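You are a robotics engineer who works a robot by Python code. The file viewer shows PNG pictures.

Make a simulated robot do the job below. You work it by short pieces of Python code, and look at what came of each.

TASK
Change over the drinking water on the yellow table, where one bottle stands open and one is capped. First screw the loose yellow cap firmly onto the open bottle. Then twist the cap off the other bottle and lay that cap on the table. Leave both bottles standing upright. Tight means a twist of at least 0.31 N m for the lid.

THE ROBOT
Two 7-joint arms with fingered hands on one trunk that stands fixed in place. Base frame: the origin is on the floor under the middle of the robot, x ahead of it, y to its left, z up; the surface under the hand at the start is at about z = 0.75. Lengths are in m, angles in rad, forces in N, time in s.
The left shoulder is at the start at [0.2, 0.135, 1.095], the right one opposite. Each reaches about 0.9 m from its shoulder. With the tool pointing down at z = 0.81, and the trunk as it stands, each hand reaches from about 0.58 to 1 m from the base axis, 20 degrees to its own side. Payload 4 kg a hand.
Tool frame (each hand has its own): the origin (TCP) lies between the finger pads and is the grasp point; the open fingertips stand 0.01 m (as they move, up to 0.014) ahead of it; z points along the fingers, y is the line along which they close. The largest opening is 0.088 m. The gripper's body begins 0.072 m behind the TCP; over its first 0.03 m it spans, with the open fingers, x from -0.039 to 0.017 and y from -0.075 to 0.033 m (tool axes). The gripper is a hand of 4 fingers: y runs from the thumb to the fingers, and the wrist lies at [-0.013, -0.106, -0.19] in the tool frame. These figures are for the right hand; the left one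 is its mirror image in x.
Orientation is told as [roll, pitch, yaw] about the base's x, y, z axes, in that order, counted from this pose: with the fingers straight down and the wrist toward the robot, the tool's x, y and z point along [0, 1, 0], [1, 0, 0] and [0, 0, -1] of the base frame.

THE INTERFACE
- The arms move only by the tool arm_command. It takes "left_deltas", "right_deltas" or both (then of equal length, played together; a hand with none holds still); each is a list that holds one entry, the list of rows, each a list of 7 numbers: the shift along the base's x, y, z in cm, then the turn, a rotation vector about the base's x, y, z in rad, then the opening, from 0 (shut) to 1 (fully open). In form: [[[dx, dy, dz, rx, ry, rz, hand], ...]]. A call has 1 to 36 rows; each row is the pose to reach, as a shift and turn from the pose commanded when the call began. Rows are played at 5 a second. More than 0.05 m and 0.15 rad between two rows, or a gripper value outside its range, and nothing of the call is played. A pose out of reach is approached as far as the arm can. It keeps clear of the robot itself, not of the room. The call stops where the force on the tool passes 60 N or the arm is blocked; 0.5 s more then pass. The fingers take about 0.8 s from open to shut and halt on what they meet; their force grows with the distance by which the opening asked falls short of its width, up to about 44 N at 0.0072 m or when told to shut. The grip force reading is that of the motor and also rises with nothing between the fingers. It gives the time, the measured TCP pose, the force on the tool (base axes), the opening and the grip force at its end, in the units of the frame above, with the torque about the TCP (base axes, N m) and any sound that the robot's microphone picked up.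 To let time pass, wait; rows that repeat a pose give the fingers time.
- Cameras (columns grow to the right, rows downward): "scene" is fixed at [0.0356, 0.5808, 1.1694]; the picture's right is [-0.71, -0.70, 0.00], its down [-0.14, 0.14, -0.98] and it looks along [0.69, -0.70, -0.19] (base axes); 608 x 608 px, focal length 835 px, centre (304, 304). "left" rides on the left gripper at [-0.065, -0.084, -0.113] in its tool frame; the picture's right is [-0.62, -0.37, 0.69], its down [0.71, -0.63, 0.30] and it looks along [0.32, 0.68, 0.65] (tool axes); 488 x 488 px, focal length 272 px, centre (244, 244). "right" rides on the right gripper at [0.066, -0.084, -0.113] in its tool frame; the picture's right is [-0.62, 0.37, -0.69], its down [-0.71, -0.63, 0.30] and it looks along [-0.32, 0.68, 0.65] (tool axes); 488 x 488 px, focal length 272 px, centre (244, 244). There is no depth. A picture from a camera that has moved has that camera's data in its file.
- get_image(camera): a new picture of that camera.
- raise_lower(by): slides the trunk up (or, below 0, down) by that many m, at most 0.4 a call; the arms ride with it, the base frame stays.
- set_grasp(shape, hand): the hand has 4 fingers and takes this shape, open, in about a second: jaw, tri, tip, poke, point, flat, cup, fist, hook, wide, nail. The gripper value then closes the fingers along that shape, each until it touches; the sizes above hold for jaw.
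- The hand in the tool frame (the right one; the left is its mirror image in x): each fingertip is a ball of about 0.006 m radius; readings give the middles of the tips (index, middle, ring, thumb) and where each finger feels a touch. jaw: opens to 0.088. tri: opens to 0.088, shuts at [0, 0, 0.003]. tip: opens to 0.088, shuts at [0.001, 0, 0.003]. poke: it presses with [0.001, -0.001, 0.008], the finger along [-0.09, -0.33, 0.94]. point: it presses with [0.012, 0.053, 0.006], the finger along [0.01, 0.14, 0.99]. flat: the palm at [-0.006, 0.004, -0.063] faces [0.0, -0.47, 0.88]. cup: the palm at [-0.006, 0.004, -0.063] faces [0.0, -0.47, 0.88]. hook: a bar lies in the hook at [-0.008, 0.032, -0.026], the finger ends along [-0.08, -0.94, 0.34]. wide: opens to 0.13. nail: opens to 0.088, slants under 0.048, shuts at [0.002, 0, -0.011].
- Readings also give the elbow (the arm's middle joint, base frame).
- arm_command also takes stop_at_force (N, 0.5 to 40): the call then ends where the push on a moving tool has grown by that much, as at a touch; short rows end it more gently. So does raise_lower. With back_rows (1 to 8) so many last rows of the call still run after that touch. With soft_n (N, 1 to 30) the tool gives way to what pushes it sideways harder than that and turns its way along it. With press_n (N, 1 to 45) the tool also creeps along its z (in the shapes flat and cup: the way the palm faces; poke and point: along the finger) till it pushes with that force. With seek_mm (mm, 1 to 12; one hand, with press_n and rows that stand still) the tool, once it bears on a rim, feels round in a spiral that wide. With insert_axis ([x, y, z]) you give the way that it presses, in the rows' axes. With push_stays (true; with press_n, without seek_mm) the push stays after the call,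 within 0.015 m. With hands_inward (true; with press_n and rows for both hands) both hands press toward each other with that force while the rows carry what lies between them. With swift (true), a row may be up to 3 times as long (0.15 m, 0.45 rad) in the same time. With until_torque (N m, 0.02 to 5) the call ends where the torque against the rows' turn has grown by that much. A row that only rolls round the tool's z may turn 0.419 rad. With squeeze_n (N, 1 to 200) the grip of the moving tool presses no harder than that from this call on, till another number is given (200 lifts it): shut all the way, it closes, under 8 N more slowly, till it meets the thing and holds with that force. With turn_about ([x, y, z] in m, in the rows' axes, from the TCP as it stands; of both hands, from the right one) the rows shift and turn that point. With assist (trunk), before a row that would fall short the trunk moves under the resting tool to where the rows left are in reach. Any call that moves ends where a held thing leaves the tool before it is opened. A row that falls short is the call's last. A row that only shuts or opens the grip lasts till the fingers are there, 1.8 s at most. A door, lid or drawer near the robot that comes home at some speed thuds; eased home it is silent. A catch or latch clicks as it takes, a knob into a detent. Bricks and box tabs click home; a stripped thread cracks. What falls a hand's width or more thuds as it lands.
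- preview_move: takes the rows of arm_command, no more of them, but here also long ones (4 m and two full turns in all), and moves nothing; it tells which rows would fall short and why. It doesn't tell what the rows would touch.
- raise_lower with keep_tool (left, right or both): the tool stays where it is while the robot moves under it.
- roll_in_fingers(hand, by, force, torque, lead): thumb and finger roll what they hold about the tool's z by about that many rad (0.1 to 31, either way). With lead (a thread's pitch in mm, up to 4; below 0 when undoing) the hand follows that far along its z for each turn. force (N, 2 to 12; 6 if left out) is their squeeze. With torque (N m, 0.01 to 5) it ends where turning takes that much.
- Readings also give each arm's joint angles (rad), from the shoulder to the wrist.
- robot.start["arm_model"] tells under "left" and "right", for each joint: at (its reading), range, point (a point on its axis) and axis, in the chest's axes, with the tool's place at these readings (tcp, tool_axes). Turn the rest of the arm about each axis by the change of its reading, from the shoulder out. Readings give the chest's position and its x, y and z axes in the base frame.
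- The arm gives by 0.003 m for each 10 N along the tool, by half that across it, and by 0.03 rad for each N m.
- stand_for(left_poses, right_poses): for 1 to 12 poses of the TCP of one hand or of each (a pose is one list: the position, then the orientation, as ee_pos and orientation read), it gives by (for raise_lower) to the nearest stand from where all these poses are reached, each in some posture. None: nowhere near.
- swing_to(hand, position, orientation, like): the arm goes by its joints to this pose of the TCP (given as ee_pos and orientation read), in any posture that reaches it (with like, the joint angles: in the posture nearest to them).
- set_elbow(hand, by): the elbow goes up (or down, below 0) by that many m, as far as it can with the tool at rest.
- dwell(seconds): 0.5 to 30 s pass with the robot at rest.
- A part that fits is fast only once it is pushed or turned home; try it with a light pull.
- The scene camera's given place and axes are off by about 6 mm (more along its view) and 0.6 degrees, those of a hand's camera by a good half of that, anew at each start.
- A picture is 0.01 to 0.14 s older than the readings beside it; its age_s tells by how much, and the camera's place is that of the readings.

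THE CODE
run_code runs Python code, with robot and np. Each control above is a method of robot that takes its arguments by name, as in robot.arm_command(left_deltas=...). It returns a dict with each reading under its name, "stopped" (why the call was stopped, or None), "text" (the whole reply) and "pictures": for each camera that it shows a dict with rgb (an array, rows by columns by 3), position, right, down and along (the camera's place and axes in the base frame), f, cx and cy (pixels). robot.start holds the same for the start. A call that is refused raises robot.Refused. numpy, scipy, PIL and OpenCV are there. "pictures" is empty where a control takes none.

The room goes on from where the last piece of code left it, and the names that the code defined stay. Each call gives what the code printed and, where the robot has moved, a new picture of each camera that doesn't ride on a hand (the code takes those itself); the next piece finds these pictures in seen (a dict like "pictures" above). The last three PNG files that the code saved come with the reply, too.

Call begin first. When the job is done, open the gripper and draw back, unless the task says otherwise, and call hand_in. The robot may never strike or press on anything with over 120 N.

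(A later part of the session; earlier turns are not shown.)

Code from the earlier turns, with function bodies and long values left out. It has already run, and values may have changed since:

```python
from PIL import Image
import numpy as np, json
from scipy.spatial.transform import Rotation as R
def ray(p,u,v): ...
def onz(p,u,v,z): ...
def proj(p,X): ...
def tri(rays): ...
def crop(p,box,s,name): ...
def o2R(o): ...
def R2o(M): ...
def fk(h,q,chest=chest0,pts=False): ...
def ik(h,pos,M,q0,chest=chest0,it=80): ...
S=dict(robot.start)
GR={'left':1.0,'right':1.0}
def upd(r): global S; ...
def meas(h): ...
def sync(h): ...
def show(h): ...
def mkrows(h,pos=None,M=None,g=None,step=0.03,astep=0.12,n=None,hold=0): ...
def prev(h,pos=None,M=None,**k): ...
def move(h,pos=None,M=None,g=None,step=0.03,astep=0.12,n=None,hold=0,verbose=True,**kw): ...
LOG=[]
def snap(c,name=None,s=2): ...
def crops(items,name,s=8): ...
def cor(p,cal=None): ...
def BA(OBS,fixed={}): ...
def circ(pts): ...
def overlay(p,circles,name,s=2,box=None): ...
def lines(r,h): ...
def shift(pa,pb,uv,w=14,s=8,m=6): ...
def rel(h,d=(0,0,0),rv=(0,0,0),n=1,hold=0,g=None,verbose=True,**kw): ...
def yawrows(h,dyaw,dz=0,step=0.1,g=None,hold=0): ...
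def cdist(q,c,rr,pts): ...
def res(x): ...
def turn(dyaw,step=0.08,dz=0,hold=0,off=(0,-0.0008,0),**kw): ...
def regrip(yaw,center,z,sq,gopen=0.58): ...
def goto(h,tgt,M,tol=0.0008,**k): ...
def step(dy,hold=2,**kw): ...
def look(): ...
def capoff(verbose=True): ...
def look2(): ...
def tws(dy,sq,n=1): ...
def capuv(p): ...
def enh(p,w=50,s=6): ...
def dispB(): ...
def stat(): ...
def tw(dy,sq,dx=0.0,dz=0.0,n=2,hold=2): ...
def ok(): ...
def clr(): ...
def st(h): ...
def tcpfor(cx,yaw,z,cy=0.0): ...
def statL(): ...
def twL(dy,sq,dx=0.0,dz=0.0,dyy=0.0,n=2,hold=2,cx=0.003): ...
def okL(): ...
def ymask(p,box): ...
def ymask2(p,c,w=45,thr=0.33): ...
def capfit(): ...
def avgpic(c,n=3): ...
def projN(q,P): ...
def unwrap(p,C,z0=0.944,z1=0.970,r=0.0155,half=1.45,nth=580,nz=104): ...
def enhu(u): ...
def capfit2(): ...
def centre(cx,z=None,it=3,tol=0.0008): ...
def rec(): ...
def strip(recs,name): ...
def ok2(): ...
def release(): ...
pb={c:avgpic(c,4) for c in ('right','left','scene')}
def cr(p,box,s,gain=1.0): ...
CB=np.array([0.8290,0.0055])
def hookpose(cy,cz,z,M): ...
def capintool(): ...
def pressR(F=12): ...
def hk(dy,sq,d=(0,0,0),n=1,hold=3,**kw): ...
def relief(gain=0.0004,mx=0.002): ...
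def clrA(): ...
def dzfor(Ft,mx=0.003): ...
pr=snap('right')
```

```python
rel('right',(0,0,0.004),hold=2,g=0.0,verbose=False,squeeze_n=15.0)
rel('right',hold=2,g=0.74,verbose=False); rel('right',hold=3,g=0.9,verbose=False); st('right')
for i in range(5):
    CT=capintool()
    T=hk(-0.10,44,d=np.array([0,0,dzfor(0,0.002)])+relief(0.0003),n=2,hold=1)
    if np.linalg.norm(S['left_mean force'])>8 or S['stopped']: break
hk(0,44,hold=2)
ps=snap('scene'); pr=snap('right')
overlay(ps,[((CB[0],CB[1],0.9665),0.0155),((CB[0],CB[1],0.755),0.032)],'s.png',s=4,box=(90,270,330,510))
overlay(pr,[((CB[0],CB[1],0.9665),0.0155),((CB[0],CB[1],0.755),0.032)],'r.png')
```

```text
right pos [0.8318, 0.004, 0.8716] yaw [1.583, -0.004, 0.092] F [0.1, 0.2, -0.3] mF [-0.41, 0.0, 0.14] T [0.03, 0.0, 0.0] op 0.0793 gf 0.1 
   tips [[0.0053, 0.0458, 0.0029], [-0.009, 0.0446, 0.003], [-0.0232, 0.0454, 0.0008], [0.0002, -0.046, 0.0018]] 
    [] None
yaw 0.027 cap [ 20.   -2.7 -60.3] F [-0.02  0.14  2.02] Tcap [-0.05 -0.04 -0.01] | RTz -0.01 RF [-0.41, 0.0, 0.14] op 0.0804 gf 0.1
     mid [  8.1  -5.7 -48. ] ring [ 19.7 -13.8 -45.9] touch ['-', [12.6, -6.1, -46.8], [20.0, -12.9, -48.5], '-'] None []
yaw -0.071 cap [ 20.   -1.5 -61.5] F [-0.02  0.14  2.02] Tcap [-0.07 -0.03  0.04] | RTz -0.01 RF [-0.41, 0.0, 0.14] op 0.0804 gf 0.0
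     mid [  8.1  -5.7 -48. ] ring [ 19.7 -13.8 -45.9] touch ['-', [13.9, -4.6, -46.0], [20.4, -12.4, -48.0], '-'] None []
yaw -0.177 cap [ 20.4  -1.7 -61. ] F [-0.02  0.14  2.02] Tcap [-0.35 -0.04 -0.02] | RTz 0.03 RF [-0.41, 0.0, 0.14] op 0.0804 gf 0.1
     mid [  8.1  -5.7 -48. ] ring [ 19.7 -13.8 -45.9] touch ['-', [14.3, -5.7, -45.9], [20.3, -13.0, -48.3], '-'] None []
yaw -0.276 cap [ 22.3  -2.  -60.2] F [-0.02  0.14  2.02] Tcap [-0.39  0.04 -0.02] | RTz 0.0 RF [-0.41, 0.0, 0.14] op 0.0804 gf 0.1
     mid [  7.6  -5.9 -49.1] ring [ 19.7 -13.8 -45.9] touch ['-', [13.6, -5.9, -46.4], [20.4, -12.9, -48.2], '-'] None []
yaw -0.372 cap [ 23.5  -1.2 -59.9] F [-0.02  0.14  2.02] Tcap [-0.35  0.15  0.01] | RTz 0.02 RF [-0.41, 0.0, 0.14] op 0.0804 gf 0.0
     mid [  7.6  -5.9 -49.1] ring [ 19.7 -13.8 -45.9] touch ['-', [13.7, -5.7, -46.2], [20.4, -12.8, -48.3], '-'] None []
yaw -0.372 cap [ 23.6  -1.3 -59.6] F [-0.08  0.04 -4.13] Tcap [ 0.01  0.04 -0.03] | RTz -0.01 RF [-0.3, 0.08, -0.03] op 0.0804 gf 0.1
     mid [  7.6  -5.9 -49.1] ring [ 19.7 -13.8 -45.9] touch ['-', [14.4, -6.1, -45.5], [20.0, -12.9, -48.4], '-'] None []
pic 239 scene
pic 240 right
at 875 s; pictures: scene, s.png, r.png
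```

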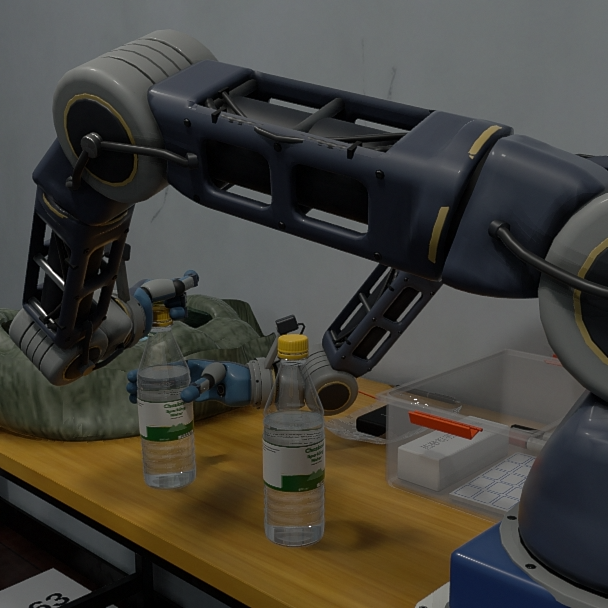

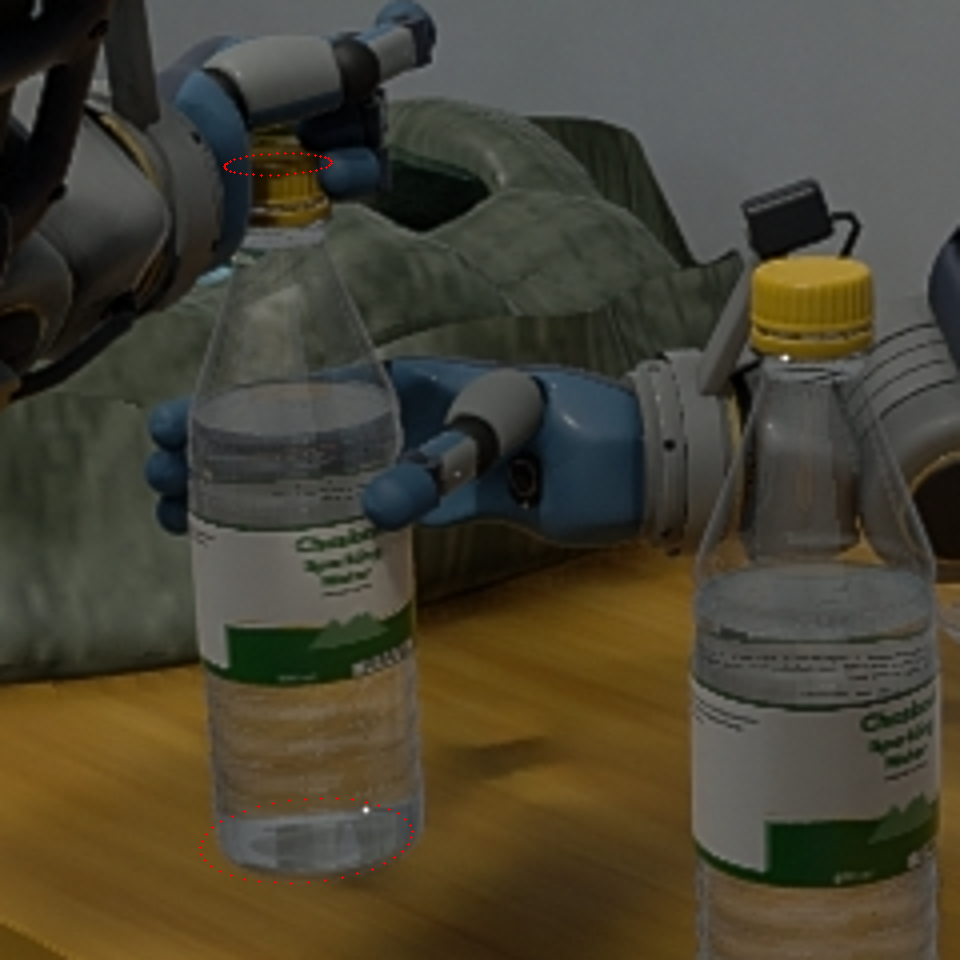

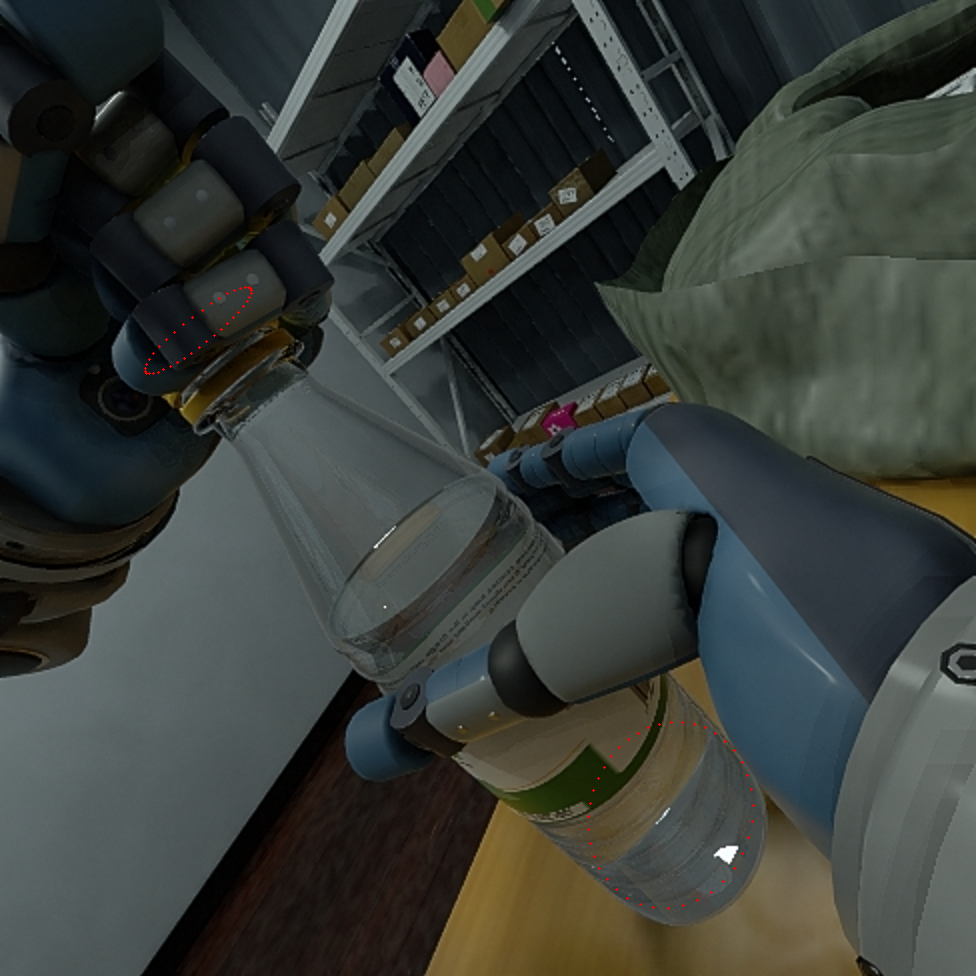

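```python
for i in range(6):
    CT=capintool()
    hk(0,44,d=np.array([0,-0.0005 if i<3 else 0,-0.0015]),hold=2)
    if S['left_mean force'][2]>3: break
rel('right',(0,-0.001,0.001),hold=2,g=0.8,verbose=False,squeeze_n=4.0)
rel('right',hold=3,g=0.0,verbose=False,squeeze_n=4.0); st('right')
rel('right',hold=5,g=0.0,verbose=False,squeeze_n=20.0)
rel('right',hold=6,g=0.0,verbose=False,squeeze_n=38.0); st('right')
pressR(6)
ps=snap('scene'); pr=snap('right')
overlay(ps,[((CB[0],CB[1],0.9665),0.0155),((CB[0],CB[1],0.755),0.032)],'s.png',s=4,box=(90,270,330,510))
crops([(pr,(120,170),110)],'r.png',s=4); print(S['left_contact_force'])
```

```text
yaw -0.372 cap [ 21.5   0.8 -60.1] F [ 0.48  0.58 -4.58] Tcap [ 0.05 -0.04 -0.02] | RTz -0.02 RF [-0.44, -0.44, -0.27] op 0.0804 gf 0.1
     mid [  7.7  -6.8 -47.8] ring [ 19.7 -13.8 -45.9] touch ['-', [14.9, -5.7, -46.1], [19.9, -13.2, -48.2], '-'] None []
yaw -0.372 cap [ 21.3  -2.  -60.8] F [-0.46  0.38 -2.81] Tcap [ 0.07 -0.04 -0.05] | RTz 0.01 RF [0.16, -0.29, -0.05] op 0.0804 gf 0.0
     mid [  7.8  -6.3 -47.6] ring [ 19.7 -13.8 -45.9] touch ['-', [13.1, -6.5, -45.7], [19.2, -12.8, -47.5], '-'] None []
yaw -0.371 cap [ 19.6  -0.9 -62.5] F [-0.28 -0.56  1.23] Tcap [ 0.06  0.01 -0.01] | RTz 0.0 RF [0.03, 0.23, 0.11] op 0.0804 gf 0.1
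     mid [  8.2  -5.7 -48.6] ring [ 19.7 -13.8 -45.9] touch ['-', [13.2, -6.2, -46.6], [20.3, -12.5, -48.1], '-'] None []
yaw -0.371 cap [ 19.5  -2.6 -62. ] F [-0.13 -0.63  4.37] Tcap [ 0.06 -0.01  0.02] | RTz 0.01 RF [0.09, -0.16, 0.08] op 0.0804 gf 0.0
     mid [  7.4  -5.5 -48. ] ring [ 19.7 -13.8 -45.9] touch ['-', [13.0, -6.4, -46.3], [20.1, -13.8, -48.3], '-'] None []
right pos [0.8323, 0.0039, 0.8705] yaw [1.576, -0.012, 0.099] F [-0.2, 0.1, -0.7] mF [-0.67, 0.23, 0.14] T [0.03, -0.03, -0.03] op 0.0585 gf 3.9 
   tips [[0.0047, 0.0273, 0.0027], [-0.0087, 0.0278, 0.003], [-0.0234, 0.0278, 0.0015], [-0.0009, -0.0427, 0.0032]] 
    ['right_touch: [[0.0053, 0.0243, 0.0043], [-0.0089, 0.0225, 0.0044], [-0.023, 0.0227, 0.0011], [0.0006, -0.0382, -0.007]]'] None
right pos [0.8327, 0.0049, 0.8711] yaw [1.576, -0.016, 0.097] F [-3.2, 0.2, 0.1] mF [-2.77, 0.36, 0.93] T [0.05, -0.17, -0.13] op 0.0514 gf 38.5 
   tips [[0.0022, 0.0259, 0.0021], [-0.01, 0.0265, 0.003], [-0.0234, 0.0264, -0.0003], [0.0005, -0.0393, 0.0035]] 
    ['right_touch: [[0.0027, 0.0227, 0.0026], [-0.0093, 0.0226, 0.0029], [-0.023, 0.0221, -0.0006], [0.0005, -0.0362, -0.0033]]'] None
right F [-5.43, -0.49, 6.47] [0.8319, 0.0038, 0.8706] 38.0
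pic 241 scene
pic 242 right
crop origin 10 60 scale 4
[0.5, -1.1, 5.0]
at 887 s; pictures: scene, s.png, r.png
```

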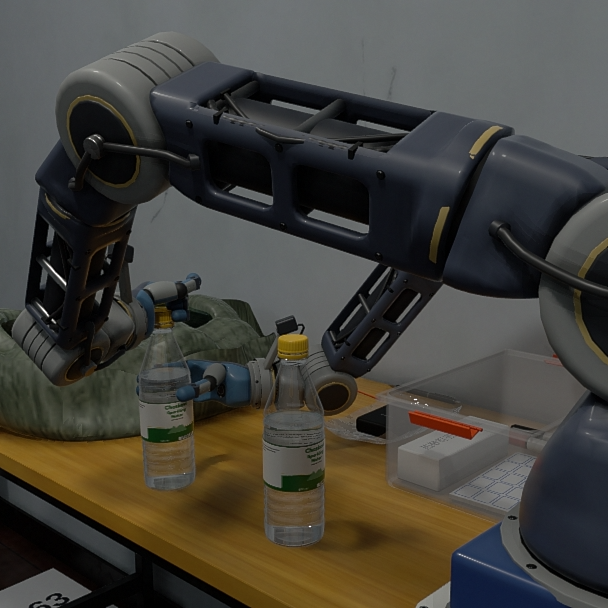

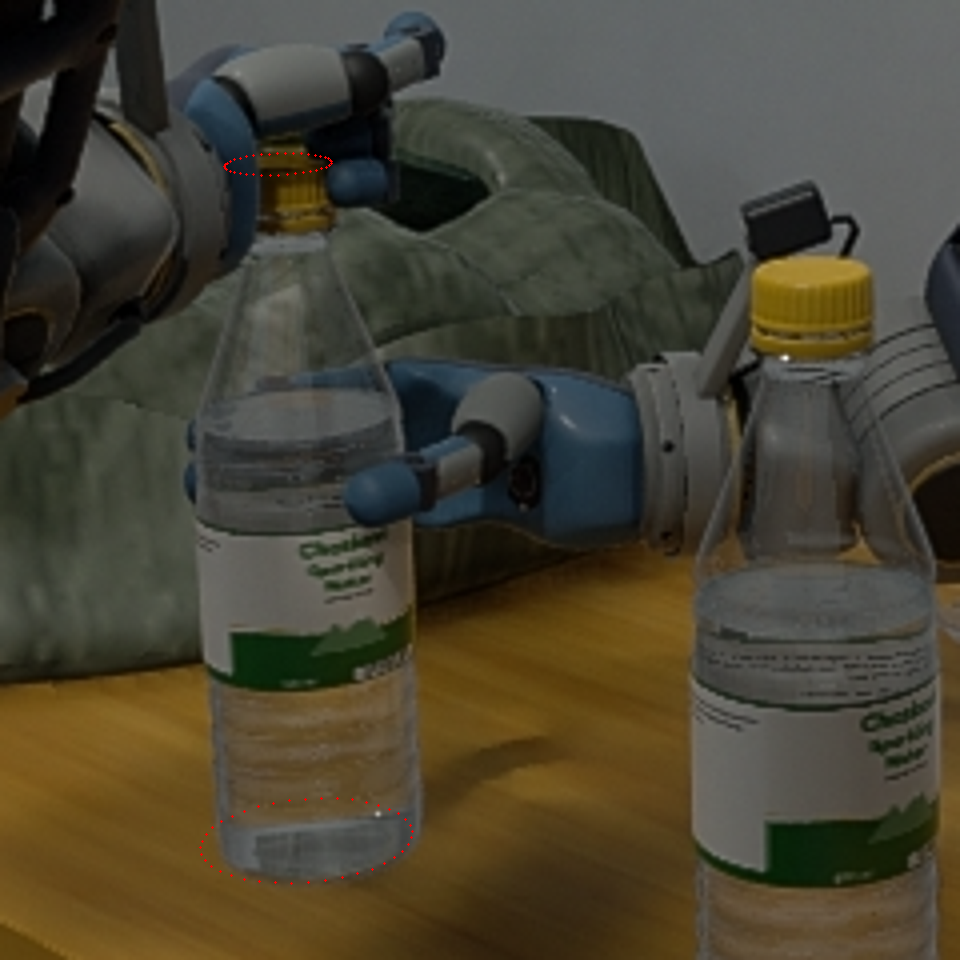

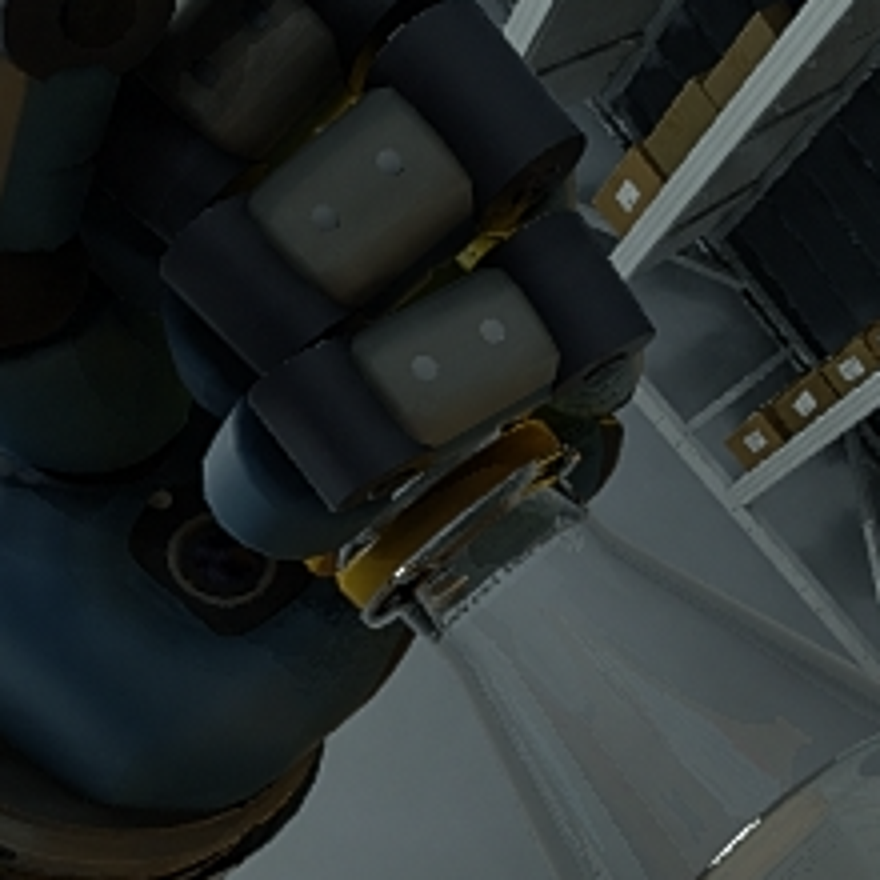

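```python
rel('right',(-0.002,0,0),hold=3,g=0.0,verbose=False); print(S['right_mean force'])
for i in range(6):
    CT=capintool()
    hk(0.02,44,d=np.array([0,0,dzfor(35,0.004)])+relief(0.0002),hold=2)
    if S['left_mean force'][2]>30: break
Ts=[]
for i in range(14):
    CT=capintool()
    T=hk(0.05,44,d=np.array([0,0,dzfor(36)])+relief(0.0002),hold=2); Ts.append(T)
    F=np.array(S['left_mean force'])
    if np.linalg.norm(F[:2])>10 or S['stopped'] or S['left_ee_pos'][2]<0.9745 or clrA()[0]<0.106: break
    if max(Ts)>0.5 and T<0.25: print('dropped'); break
pr=snap('right'); crops([(pr,(120,170),110)],'r.png',s=4)
```

```text
[1.38, 0.27, 3.86]
yaw -0.352 cap [ 19.3  -2.6 -63.8] F [-1.86 -2.01 12.64] Tcap [-0.04  0.04  0.02] | RTz -0.13 RF [2.17, -0.32, 4.2] op 0.0804 gf 0.0
     mid [  8.   -6.4 -48.4] ring [ 19.7 -13.8 -45.9] touch ['-', [11.7, -5.9, -46.4], [20.1, -13.3, -47.9], '-'] None []
yaw -0.332 cap [ 18.1  -2.2 -65.9] F [-3.53 -1.47 18.92] Tcap [-0.09  0.08 -0.07] | RTz -0.02 RF [3.24, -0.59, 3.41] op 0.0804 gf 0.0
     mid [  7.4  -5.6 -49.2] ring [ 19.7 -13.8 -45.9] touch ['-', [12.1, -6.7, -46.1], [20.3, -14.7, -48.9], '-'] None []
yaw -0.315 cap [ 18.8  -2.8 -65.4] F [-3.47 -1.93 25.11] Tcap [-0.15  0.11 -0.08] | RTz 0.01 RF [2.81, -1.13, 3.49] op 0.0804 gf 0.0
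     mid [  8.3  -6.2 -48.6] ring [ 19.6 -15.1 -46.4] touch ['-', [10.6, -6.7, -46.2], [19.5, -14.2, -47.9], '-'] None []
yaw -0.297 cap [ 18.2  -3.9 -66.8] F [-4.6  -2.32 34.21] Tcap [-0.34  0.25 -0.11] | RTz 0.11 RF [2.94, -1.33, 3.5] op 0.0804 gf 0.0
     mid [  7.7  -5.4 -47.7] ring [ 19.6 -15.1 -46.4] touch ['-', [11.6, -8.1, -45.3], [20.1, -13.7, -47.5], '-'] None []
yaw -0.246 cap [ 18.   -2.7 -65. ] F [-4.74 -0.39 34.89] Tcap [-0.52  0.16 -0.28] | RTz 0.14 RF [2.79, -1.64, 2.55] op 0.0804 gf 0.0
     mid [  7.6  -6.6 -48.7] ring [ 19.4 -15.2 -46.7] touch ['-', [11.7, -8.3, -46.2], [19.9, -14.1, -48.8], '-'] None []
yaw -0.200 cap [ 18.8  -2.4 -65.6] F [-4.77  0.05 35.88] Tcap [-0.42  0.26 -0.39] | RTz 0.34 RF [3.22, -1.29, 3.65] op 0.0804 gf 0.0
     mid [  7.6  -6.6 -48.7] ring [ 19.4 -15.2 -46.7] touch ['-', [10.5, -9.0, -46.2], [19.6, -14.0, -48.8], '-'] None []
yaw -0.154 cap [ 18.   -0.1 -64.9] F [-2.69  0.56 37.1 ] Tcap [-0.55  0.21 -0.48] | RTz 0.35 RF [2.53, -1.45, 3.74] op 0.0804 gf 0.0
     mid [  7.6  -6.6 -48.7] ring [ 19.4 -15.2 -46.7] touch ['-', [10.9, -9.0, -45.6], [19.7, -14.0, -48.5], '-'] None []
yaw -0.109 cap [ 18.5   0.3 -64.9] F [-2.55 -0.25 37.65] Tcap [-0.52  0.25 -0.61] | RTz 0.4 RF [2.97, -1.52, 3.44] op 0.0804 gf 0.0
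     mid [  7.6  -6.6 -48.7] ring [ 19.4 -15.2 -46.7] touch ['-', [10.6, -9.0, -45.3], [19.4, -13.6, -48.0], '-'] None []
yaw -0.063 cap [ 18.8  -0.9 -65.3] F [-2.65  0.45 33.55] Tcap [-0.39  0.18 -0.79] | RTz 0.41 RF [2.72, -2.22, 3.67] op 0.0804 gf 0.1
     mid [  7.6  -6.6 -48.7] ring [ 19.4 -15.2 -46.7] touch ['-', [11.5, -8.5, -45.6], [20.3, -13.9, -48.4], '-'] None []
yaw -0.011 cap [ 18.9   0.2 -64.1] F [-2.04  0.58 36.75] Tcap [-0.52  0.2  -0.73] | RTz 0.51 RF [3.09, -1.71, 3.72] op 0.0804 gf 0.1
     mid [  7.6  -6.6 -48.7] ring [ 19.4 -15.2 -46.7] touch ['-', [12.0, -8.6, -47.1], [20.2, -14.3, -48.5], '-'] None []
yaw 0.037 cap [ 17.9  -0.1 -64.2] F [-3.05  0.37 35.64] Tcap [-0.56  0.24 -0.75] | RTz 0.58 RF [3.33, -1.41, 3.7] op 0.0804 gf 0.1
     mid [  7.6  -6.6 -48.7] ring [ 19.4 -15.2 -46.7] touch ['-', [11.0, -8.1, -45.1], [20.5, -13.5, -47.8], '-'] None []
yaw 0.087 cap [ 18.4   1.3 -64.7] F [-3.09  1.46 35.79] Tcap [-0.61  0.28 -0.74] | RTz 0.58 RF [3.55, -1.61, 4.05] op 0.0804 gf 0.0
     mid [  7.6  -6.6 -48.7] ring [ 19.4 -15.2 -46.7] touch ['-', [10.9, -9.7, -46.7], [19.9, -13.9, -48.0], '-'] None []
yaw 0.141 cap [ 19.    2.4 -64.3] F [-3.05  0.42 38.06] Tcap [-0.69  0.36 -0.79] | RTz 0.63 RF [4.3, -1.72, 3.61] op 0.0804 gf 0.1
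     mid [  7.6  -6.6 -48.7] ring [ 19.4 -15.2 -46.7] touch ['-', [11.2, -9.0, -46.2], [19.8, -12.8, -48.1], '-'] None []
yaw 0.184 cap [ 18.7   2.6 -63.5] F [-2.88  1.74 35.98] Tcap [-0.78  0.37 -0.86] | RTz 0.62 RF [3.19, -2.31, 2.6] op 0.0804 gf 0.0
     mid [  7.6  -6.6 -48.7] ring [ 19.4 -15.2 -46.7] touch ['-', [11.2, -9.1, -45.8], [20.8, -12.9, -48.7], '-'] None []
yaw 0.240 cap [ 18.6   2.7 -63.2] F [-2.65  1.5  34.75] Tcap [-0.66  0.32 -0.67] | RTz 0.59 RF [3.25, -2.27, 3.09] op 0.0804 gf 0.1
     mid [  8.1  -6.1 -48.4] ring [ 20.  -13.6 -46.2] touch ['-', [10.6, -7.6, -45.6], [20.1, -12.8, -47.1], '-'] None []
yaw 0.287 cap [ 18.2   3.8 -62.8] F [-1.25  1.18 35.49] Tcap [-0.71  0.3  -0.54] | RTz 0.56 RF [2.02, -2.2, 3.78] op 0.0804 gf 0.1
     mid [  8.4  -5.6 -48.2] ring [ 20.  -13.6 -46.2] touch ['-', [10.7, -8.0, -46.1], [20.8, -12.0, -46.4], '-'] None []
yaw 0.339 cap [ 18.    4.1 -62.6] F [-1.12  0.33 36.85] Tcap [-0.76  0.35 -0.47] | RTz 0.56 RF [2.23, -2.01, 3.62] op 0.0804 gf 0.0
     mid [  8.1  -5.9 -48.1] ring [ 19.8 -14.7 -47.7] touch ['-', [10.5, -8.1, -46.1], [20.1, -12.8, -47.6], '-'] None []
yaw 0.391 cap [ 19.    2.8 -62. ] F [-1.59  0.14 35.44] Tcap [-0.76  0.33 -0.4 ] | RTz 0.49 RF [1.86, -1.54, 3.16] op 0.0804 gf 0.1
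     mid [  8.1  -5.9 -48.1] ring [ 20.3 -15.6 -46.9] touch ['-', [11.4, -7.6, -45.9], [19.9, -13.2, -48.1], '-'] None []
pic 243 right
crop origin 10 60 scale 4
at 902 s; pictures: scene, r.png
```

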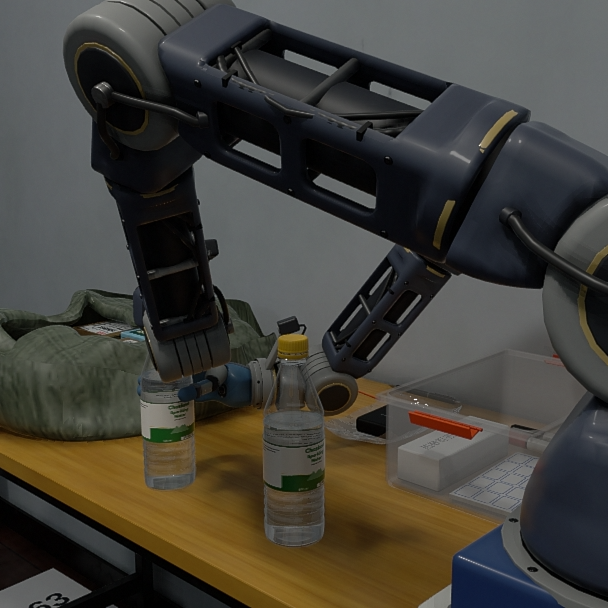

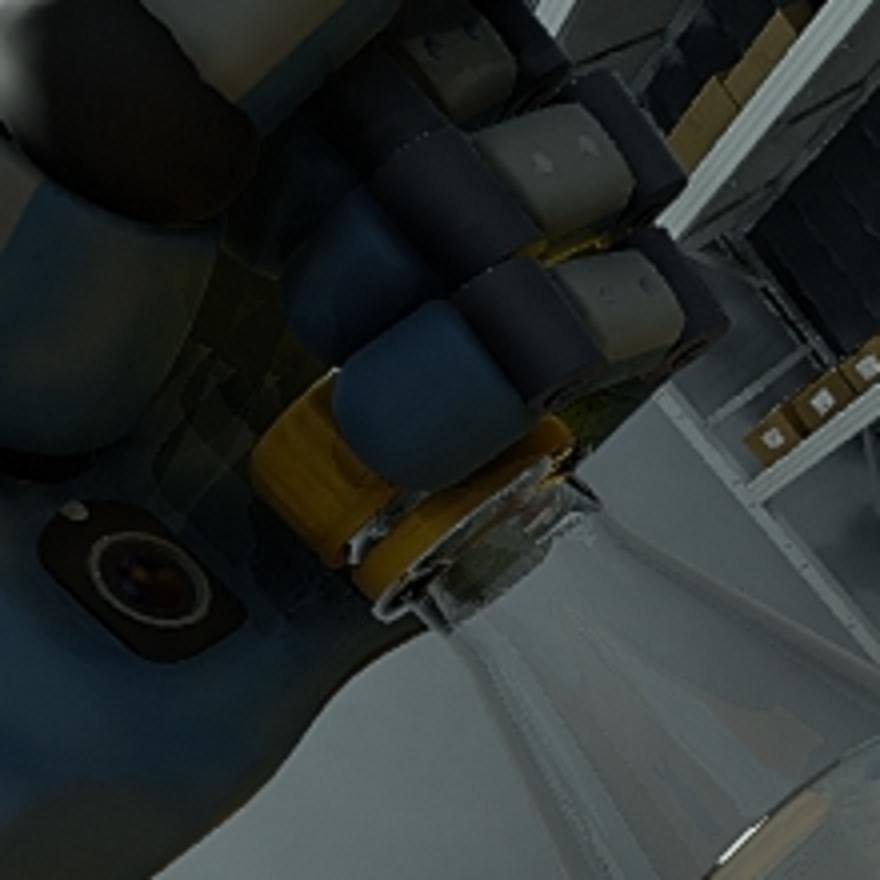

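```python
CT=capintool()
T=hk(0.05,44,d=np.array([0,0,dzfor(36)])+relief(0.0002),hold=3); print(clrA())
pr=avgpic('right',3)
def cr2(p,box,s,gain):
    a=np.clip(p.get('f32',p['rgb'])*float(gain),0,255).astype(np.uint8); im=Image.fromarray(a).crop(box); return np.array(im.resize((im.width*s,im.height*s),Image.BICUBIC))
Image.fromarray(np.hstack([cr2(LOG[237],(65,150,165,230),9,2.2),cr2(pr,(65,150,165,230),9,2.2)])).save('r.png')
```

```text
yaw 0.448 cap [ 17.5   3.5 -62.9] F [ 0.75  0.83 36.36] Tcap [-0.74  0.25 -0.17] | RTz 0.4 RF [1.25, -2.03, 2.93] op 0.0804 gf 0.0
     mid [  8.   -4.8 -47.9] ring [ 19.2 -13.6 -45.3] touch ['-', [11.0, -8.6, -45.9], [19.9, -13.4, -47.0], '-'] None []
(np.float64(0.096), array([0.674, 0.074, 0.971]))
at 903 s; pictures: scene, r.png
```

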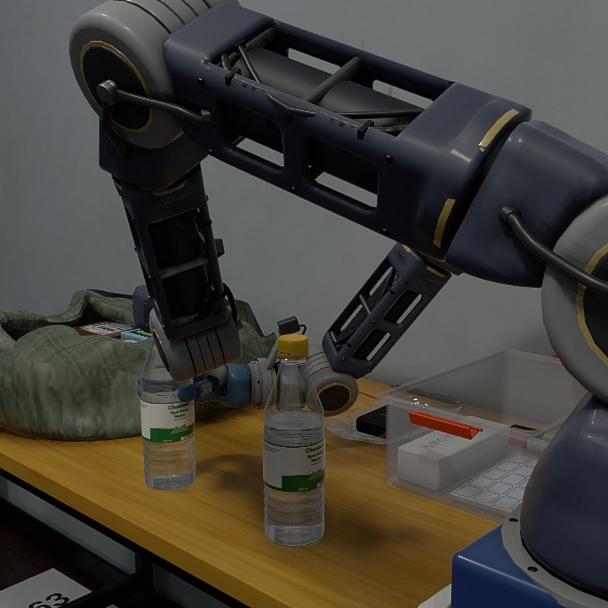

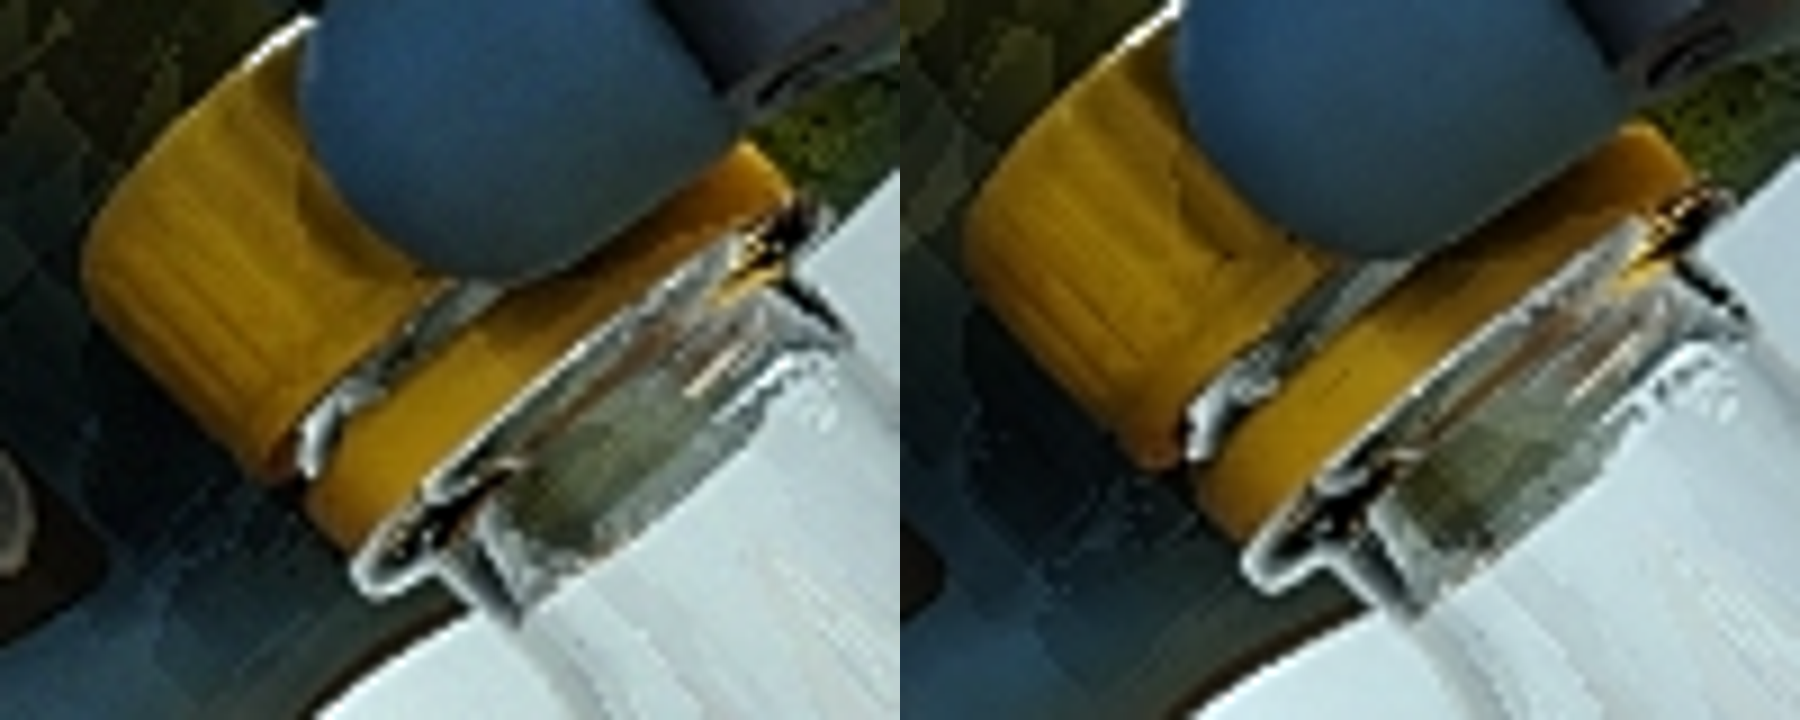

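```python
for i in range(8):
    CT=capintool()
    hk(0.0,44,d=np.array([0,0,dzfor(0,0.004)])+relief(0.0003),hold=2)
    if abs(S['left_mean force'][2])<3.5: break
r=upd(robot.set_grasp(shape='hook',hand='left')); GR['left']=1.0; sync('left')
print(S['left_contact_force'],S['left_fingertips'],S['right_contact_force'],S['right_torque'])
Mt=meas('left')[1]
rel('left',(-Mt[:,2]*0.008-Mt[:,1]*0.003)*[1,1,0],n=3,hold=2,verbose=False); statL()
pr=snap('right'); crops([(pr,(120,170),110)],'r.png',s=4)
```

```text
yaw 0.449 cap [ 17.7   3.6 -62.9] F [ 2.4  -0.2  28.69] Tcap [-0.68  0.17 -0.07] | RTz 0.36 RF [-0.01, -2.2, 3.95] op 0.0804 gf 0.0
     mid [  8.4  -5.4 -48.5] ring [ 20.  -14.1 -47.1] touch ['-', [12.2, -9.8, -46.6], [20.6, -13.4, -47.7], '-'] None []
yaw 0.448 cap [ 17.9   4.1 -61.9] F [ 0.67 -0.54 19.82] Tcap [-0.42  0.21 -0.11] | RTz 0.31 RF [0.27, -2.0, 3.15] op 0.0804 gf 0.1
     mid [  8.4  -5.4 -48.5] ring [ 21.1 -14.6 -46.5] touch ['-', [12.4, -8.2, -45.7], [20.3, -13.4, -48.2], '-'] None []
yaw 0.451 cap [ 19.    2.8 -60.4] F [ 0.33  0.88 12.71] Tcap [-0.31  0.11 -0.05] | RTz 0.24 RF [0.23, -2.49, 3.38] op 0.0804 gf 0.0
     mid [  9.   -5.6 -47.9] ring [ 20.3 -14.4 -46.7] touch ['-', [11.7, -7.1, -46.5], [19.8, -12.8, -46.5], '-'] None []
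yaw 0.450 cap [ 19.2   2.9 -59.9] F [1.34 0.73 5.38] Tcap [-0.17  0.07 -0.01] | RTz 0.12 RF [-0.96, -2.2, 4.36] op 0.0804 gf 0.1
     mid [  7.4  -5.8 -47.3] ring [ 20.3 -14.4 -46.7] touch ['-', [12.1, -6.3, -46.4], [19.5, -13.2, -47.6], '-'] None []
yaw 0.451 cap [ 19.3   2.6 -61.7] F [ 1.36  1.29 -0.65] Tcap [-0.12  0.03 -0.03] | RTz 0.1 RF [-1.22, -1.87, 4.13] op 0.0804 gf 0.1
     mid [  7.4  -5.8 -47.3] ring [ 20.3 -14.4 -46.7] touch ['-', [13.1, -6.1, -45.8], [20.4, -13.6, -46.3], '-'] None []
[0.7, 2.4, -1.4] [[-0.0074, 0.03, -0.0135], [0.007, 0.033, -0.0079], [0.0242, 0.0275, -0.0125], [-0.0407, 0.0419, -0.0353]] [-1.7, -3.4, 4.0] [0.04, -0.15, 0.04]
yaw 0.449 pos [0.8455, -0.0463, 0.9787] F [1.47, 1.39, 0.62] T [0.03, -0.02, -0.1] | RTz 0.02 RF [-0.8, -2.2, 3.4] op 0.0401 gf 0.0
     tips [[-6.7, 29.0, -13.7], [7.5, 31.7, -8.7], [24.2, 25.1, -13.6], [-40.7, 41.1, -35.0]] touch None None []
pic 244 right
crop origin 10 60 scale 4
at 910 s; pictures: scene, r.png
```

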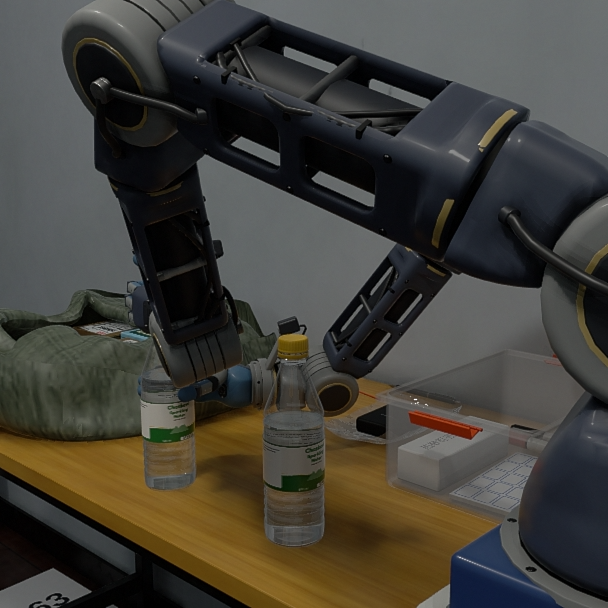

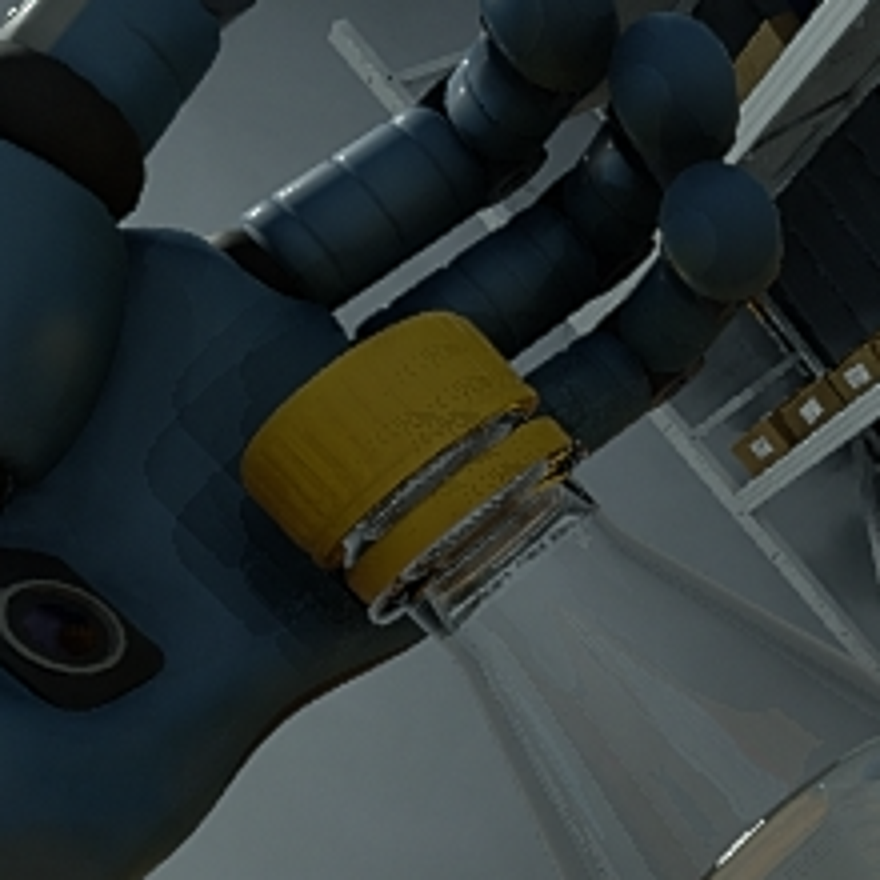

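```python
rel('left',(0.001,0.006,0),n=2,hold=2,verbose=False); statL()
rel('left',(0,0,0.04),n=8,hold=2,verbose=False,stop_at_force=3.0); statL()
if not S['stopped']:
    sync('left'); move('left',[0.83,0.02,1.07],None,step=0.02)
    move('left',[0.81,0.12,1.07],o2R([-np.pi/2,0,0.1]),step=0.02,astep=0.08)
    M0=meas('left')[1]; M1=o2R([0,0,-0.9]); rv=R.from_matrix(M1@M0.T).as_rotvec()
    for k in (1,2,3):
        move('left',[0.81,0.12,1.07],R.from_rotvec(rv*k/3).as_matrix()@M0,astep=0.08)
        if S['stopped']: break
    upd(robot.set_grasp(shape='tri',hand='left')); GR['left']=1.0; sync('left')
st('right')
pr=avgpic('right',3); ps=avgpic('scene',3)
Image.fromarray(np.hstack([cr2(pb['right'],(65,125,175,235),7,1.6),cr2(pr,(65,125,175,235),7,1.6)])).save('r.png')
overlay(ps,[((CB[0],CB[1],0.9665),0.0155),((CB[0],CB[1],0.755),0.032)],'s.png',s=4,box=(90,270,330,560))
```

```text
yaw 0.455 pos [0.8467, -0.0413, 0.9797] F [0.01, 0.03, 0.51] T [0.04, -0.06, -0.01] | RTz 0.02 RF [-0.1, -0.2, 3.8] op 0.0401 gf 0.1
     tips [[-6.7, 29.0, -13.7], [7.5, 31.7, -8.7], [24.2, 25.1, -13.6], [-40.7, 41.1, -35.0]] touch None None []
yaw 0.455 pos [0.8467, -0.0408, 1.021] F [0.03, -0.09, 0.32] T [-0.03, -0.02, 0.0] | RTz -0.01 RF [0.2, -1.4, 3.6] op 0.0401 gf 0.0
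     tips [[-6.7, 29.0, -13.7], [7.5, 31.7, -8.7], [24.2, 25.1, -13.6], [-40.7, 41.1, -35.0]] touch None None []
left t 914.0 pos [0.8303, 0.02, 1.0682] ori [-1.563, 0.002, 0.455] F [0.0, -0.5, -0.3] T [-0.03, 0.0, 0.0] open 0.0401 gf 0.1 q [0.501, 0.873, 0.635, 1.923, 2.553, 0.942, -1.733] stop None
left t 915.5 pos [0.8104, 0.1205, 1.0692] ori [-1.577, 0.002, 0.1] F [0.0, -0.8, 0.0] T [0.0, -0.01, -0.01] open 0.0401 gf 0.1 q [0.723, 0.956, 0.585, 1.669, 1.665, 0.986, -1.087] stop None
left t 917.5 pos [0.8097, 0.1199, 1.0691] ori [-1.064, -0.187, -0.216] F [0.4, -0.3, 0.3] T [0.05, 0.0, -0.01] open 0.0401 gf 0.0 q [0.597, 0.871, 0.442, 1.445, 1.23, 1.007, -1.073] stop None
left t 919.3 pos [0.8104, 0.1211, 1.0704] ori [-0.518, -0.189, -0.583] F [0.3, -0.3, 0.3] T [0.01, -0.03, 0.01] open 0.0401 gf 0.1 q [0.445, 0.784, 0.321, 1.304, 0.874, 1.004, -1.159] stop None
left t 921.3 pos [0.8098, 0.1203, 1.0692] ori [-0.001, 0.004, -0.905] F [-0.1, 0.4, -0.1] T [-0.01, 0.0, -0.01] open 0.0401 gf 0.0 q [0.267, 0.667, 0.216, 1.318, 0.536, 0.883, -1.309] stop None
right pos [0.8324, 0.0031, 0.871] yaw [1.58, -0.019, 0.097] F [-0.3, -0.7, 5.4] mF [0.13, -0.42, 3.58] T [0.06, -0.16, 0.02] op 0.0481 gf 37.6 
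   tips [[0.0041, 0.0261, 0.0023], [-0.0097, 0.026, 0.0039], [-0.0231, 0.0265, 0.0005], [-0.0006, -0.0379, 0.0023]] 
    ['right_touch: [[0.0044, 0.0236, 0.0031], [-0.0107, 0.0233, 0.0038], [-0.0228, 0.0215, -0.0005], [-0.0002, -0.036, 0.0009]]'] None
at 923 s; pictures: scene, r.png, s.png
```

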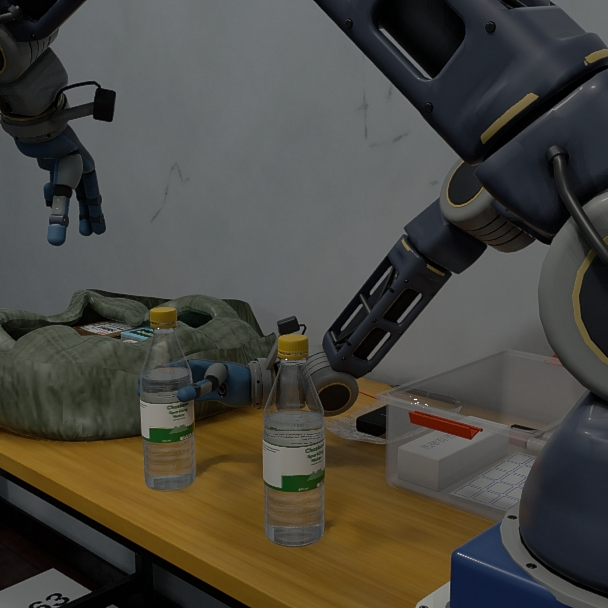

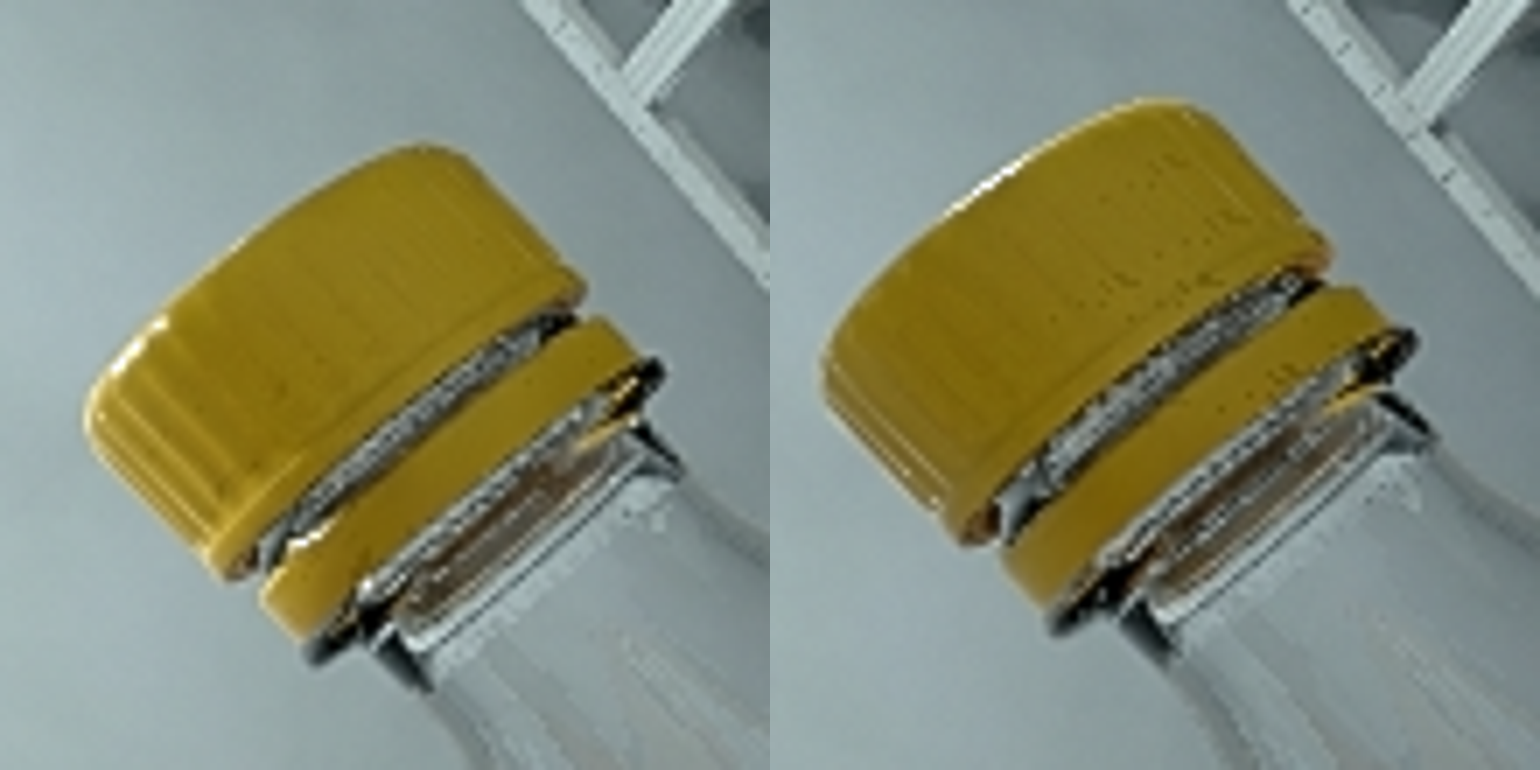

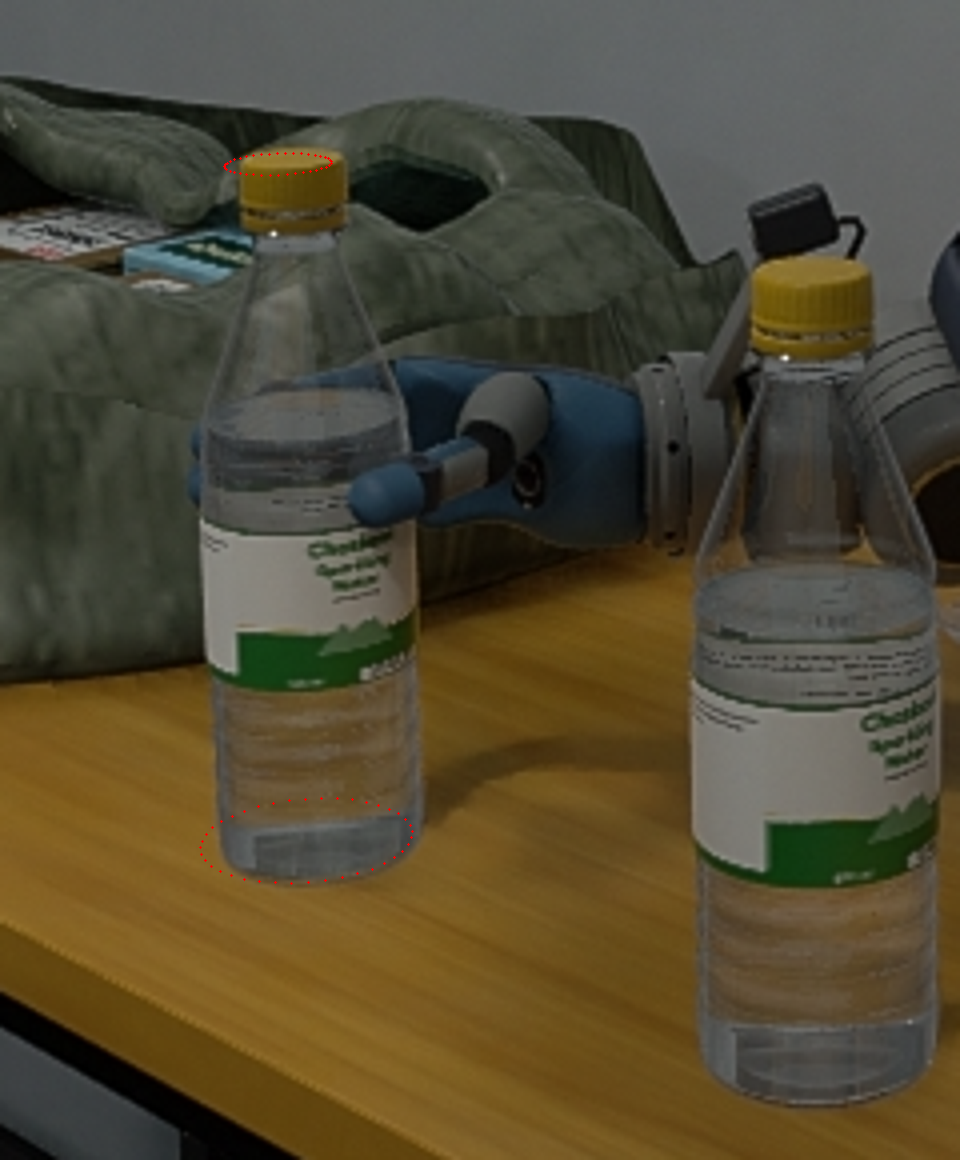

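```python
pressR(8)
CB=np.array([0.8265,0.0010])
p,M=tcpfor(0.0,-1.3,1.04); sync('left'); move('left',p,M,g=0.66,step=0.02)
p,M=tcpfor(0.0,-1.3,0.990); move('left',p,M,step=0.015,hold=2)
pl=snap('left'); overlay(pl,[((CB[0]+0.003,CB[1],0.9660),0.0150),((CB[0]+0.003,CB[1],0.954),0.0155)],'l.png',s=6,box=(230,230,370,370))
print(robot.preview_move(left_deltas=[[[0,0,-2.7,0,0,0,0.66]]+[[0,0,-2.7,0,0,0.1*k,0.66] for k in range(1,21)]])['text'])
```

```text
right F [-0.83, -0.53, 8.27] [0.8325, 0.003, 0.8706] 38.1
left t 926.9 pos [0.827, -0.0003, 1.0389] ori [-0.005, 0.0, -1.296] F [0.1, 0.1, -0.6] T [0.02, 0.0, -0.03] open 0.0598 gf 0.1 q [0.098, 0.873, 0.302, 1.045, 0.433, 1.054, -1.401] stop None
left t 928.2 pos [0.8255, 0.0006, 0.9894] ori [-0.006, 0.001, -1.295] F [-0.4, -0.2, 1.1] T [0.03, -0.01, -0.01] open 0.0598 gf 0.0 q [0.113, 0.918, 0.319, 1.124, 0.442, 0.949, -1.464] stop None
pic 245 left
every row is in reach
left fingertips at the last pose, as now bent (base frame): [[0.859, 0.018, 0.959], [0.849, 0.03, 0.958], [0.809, 0.013, 1.008], [0.801, -0.022, 0.959]]
at 928 s; pictures: scene, l.png
```

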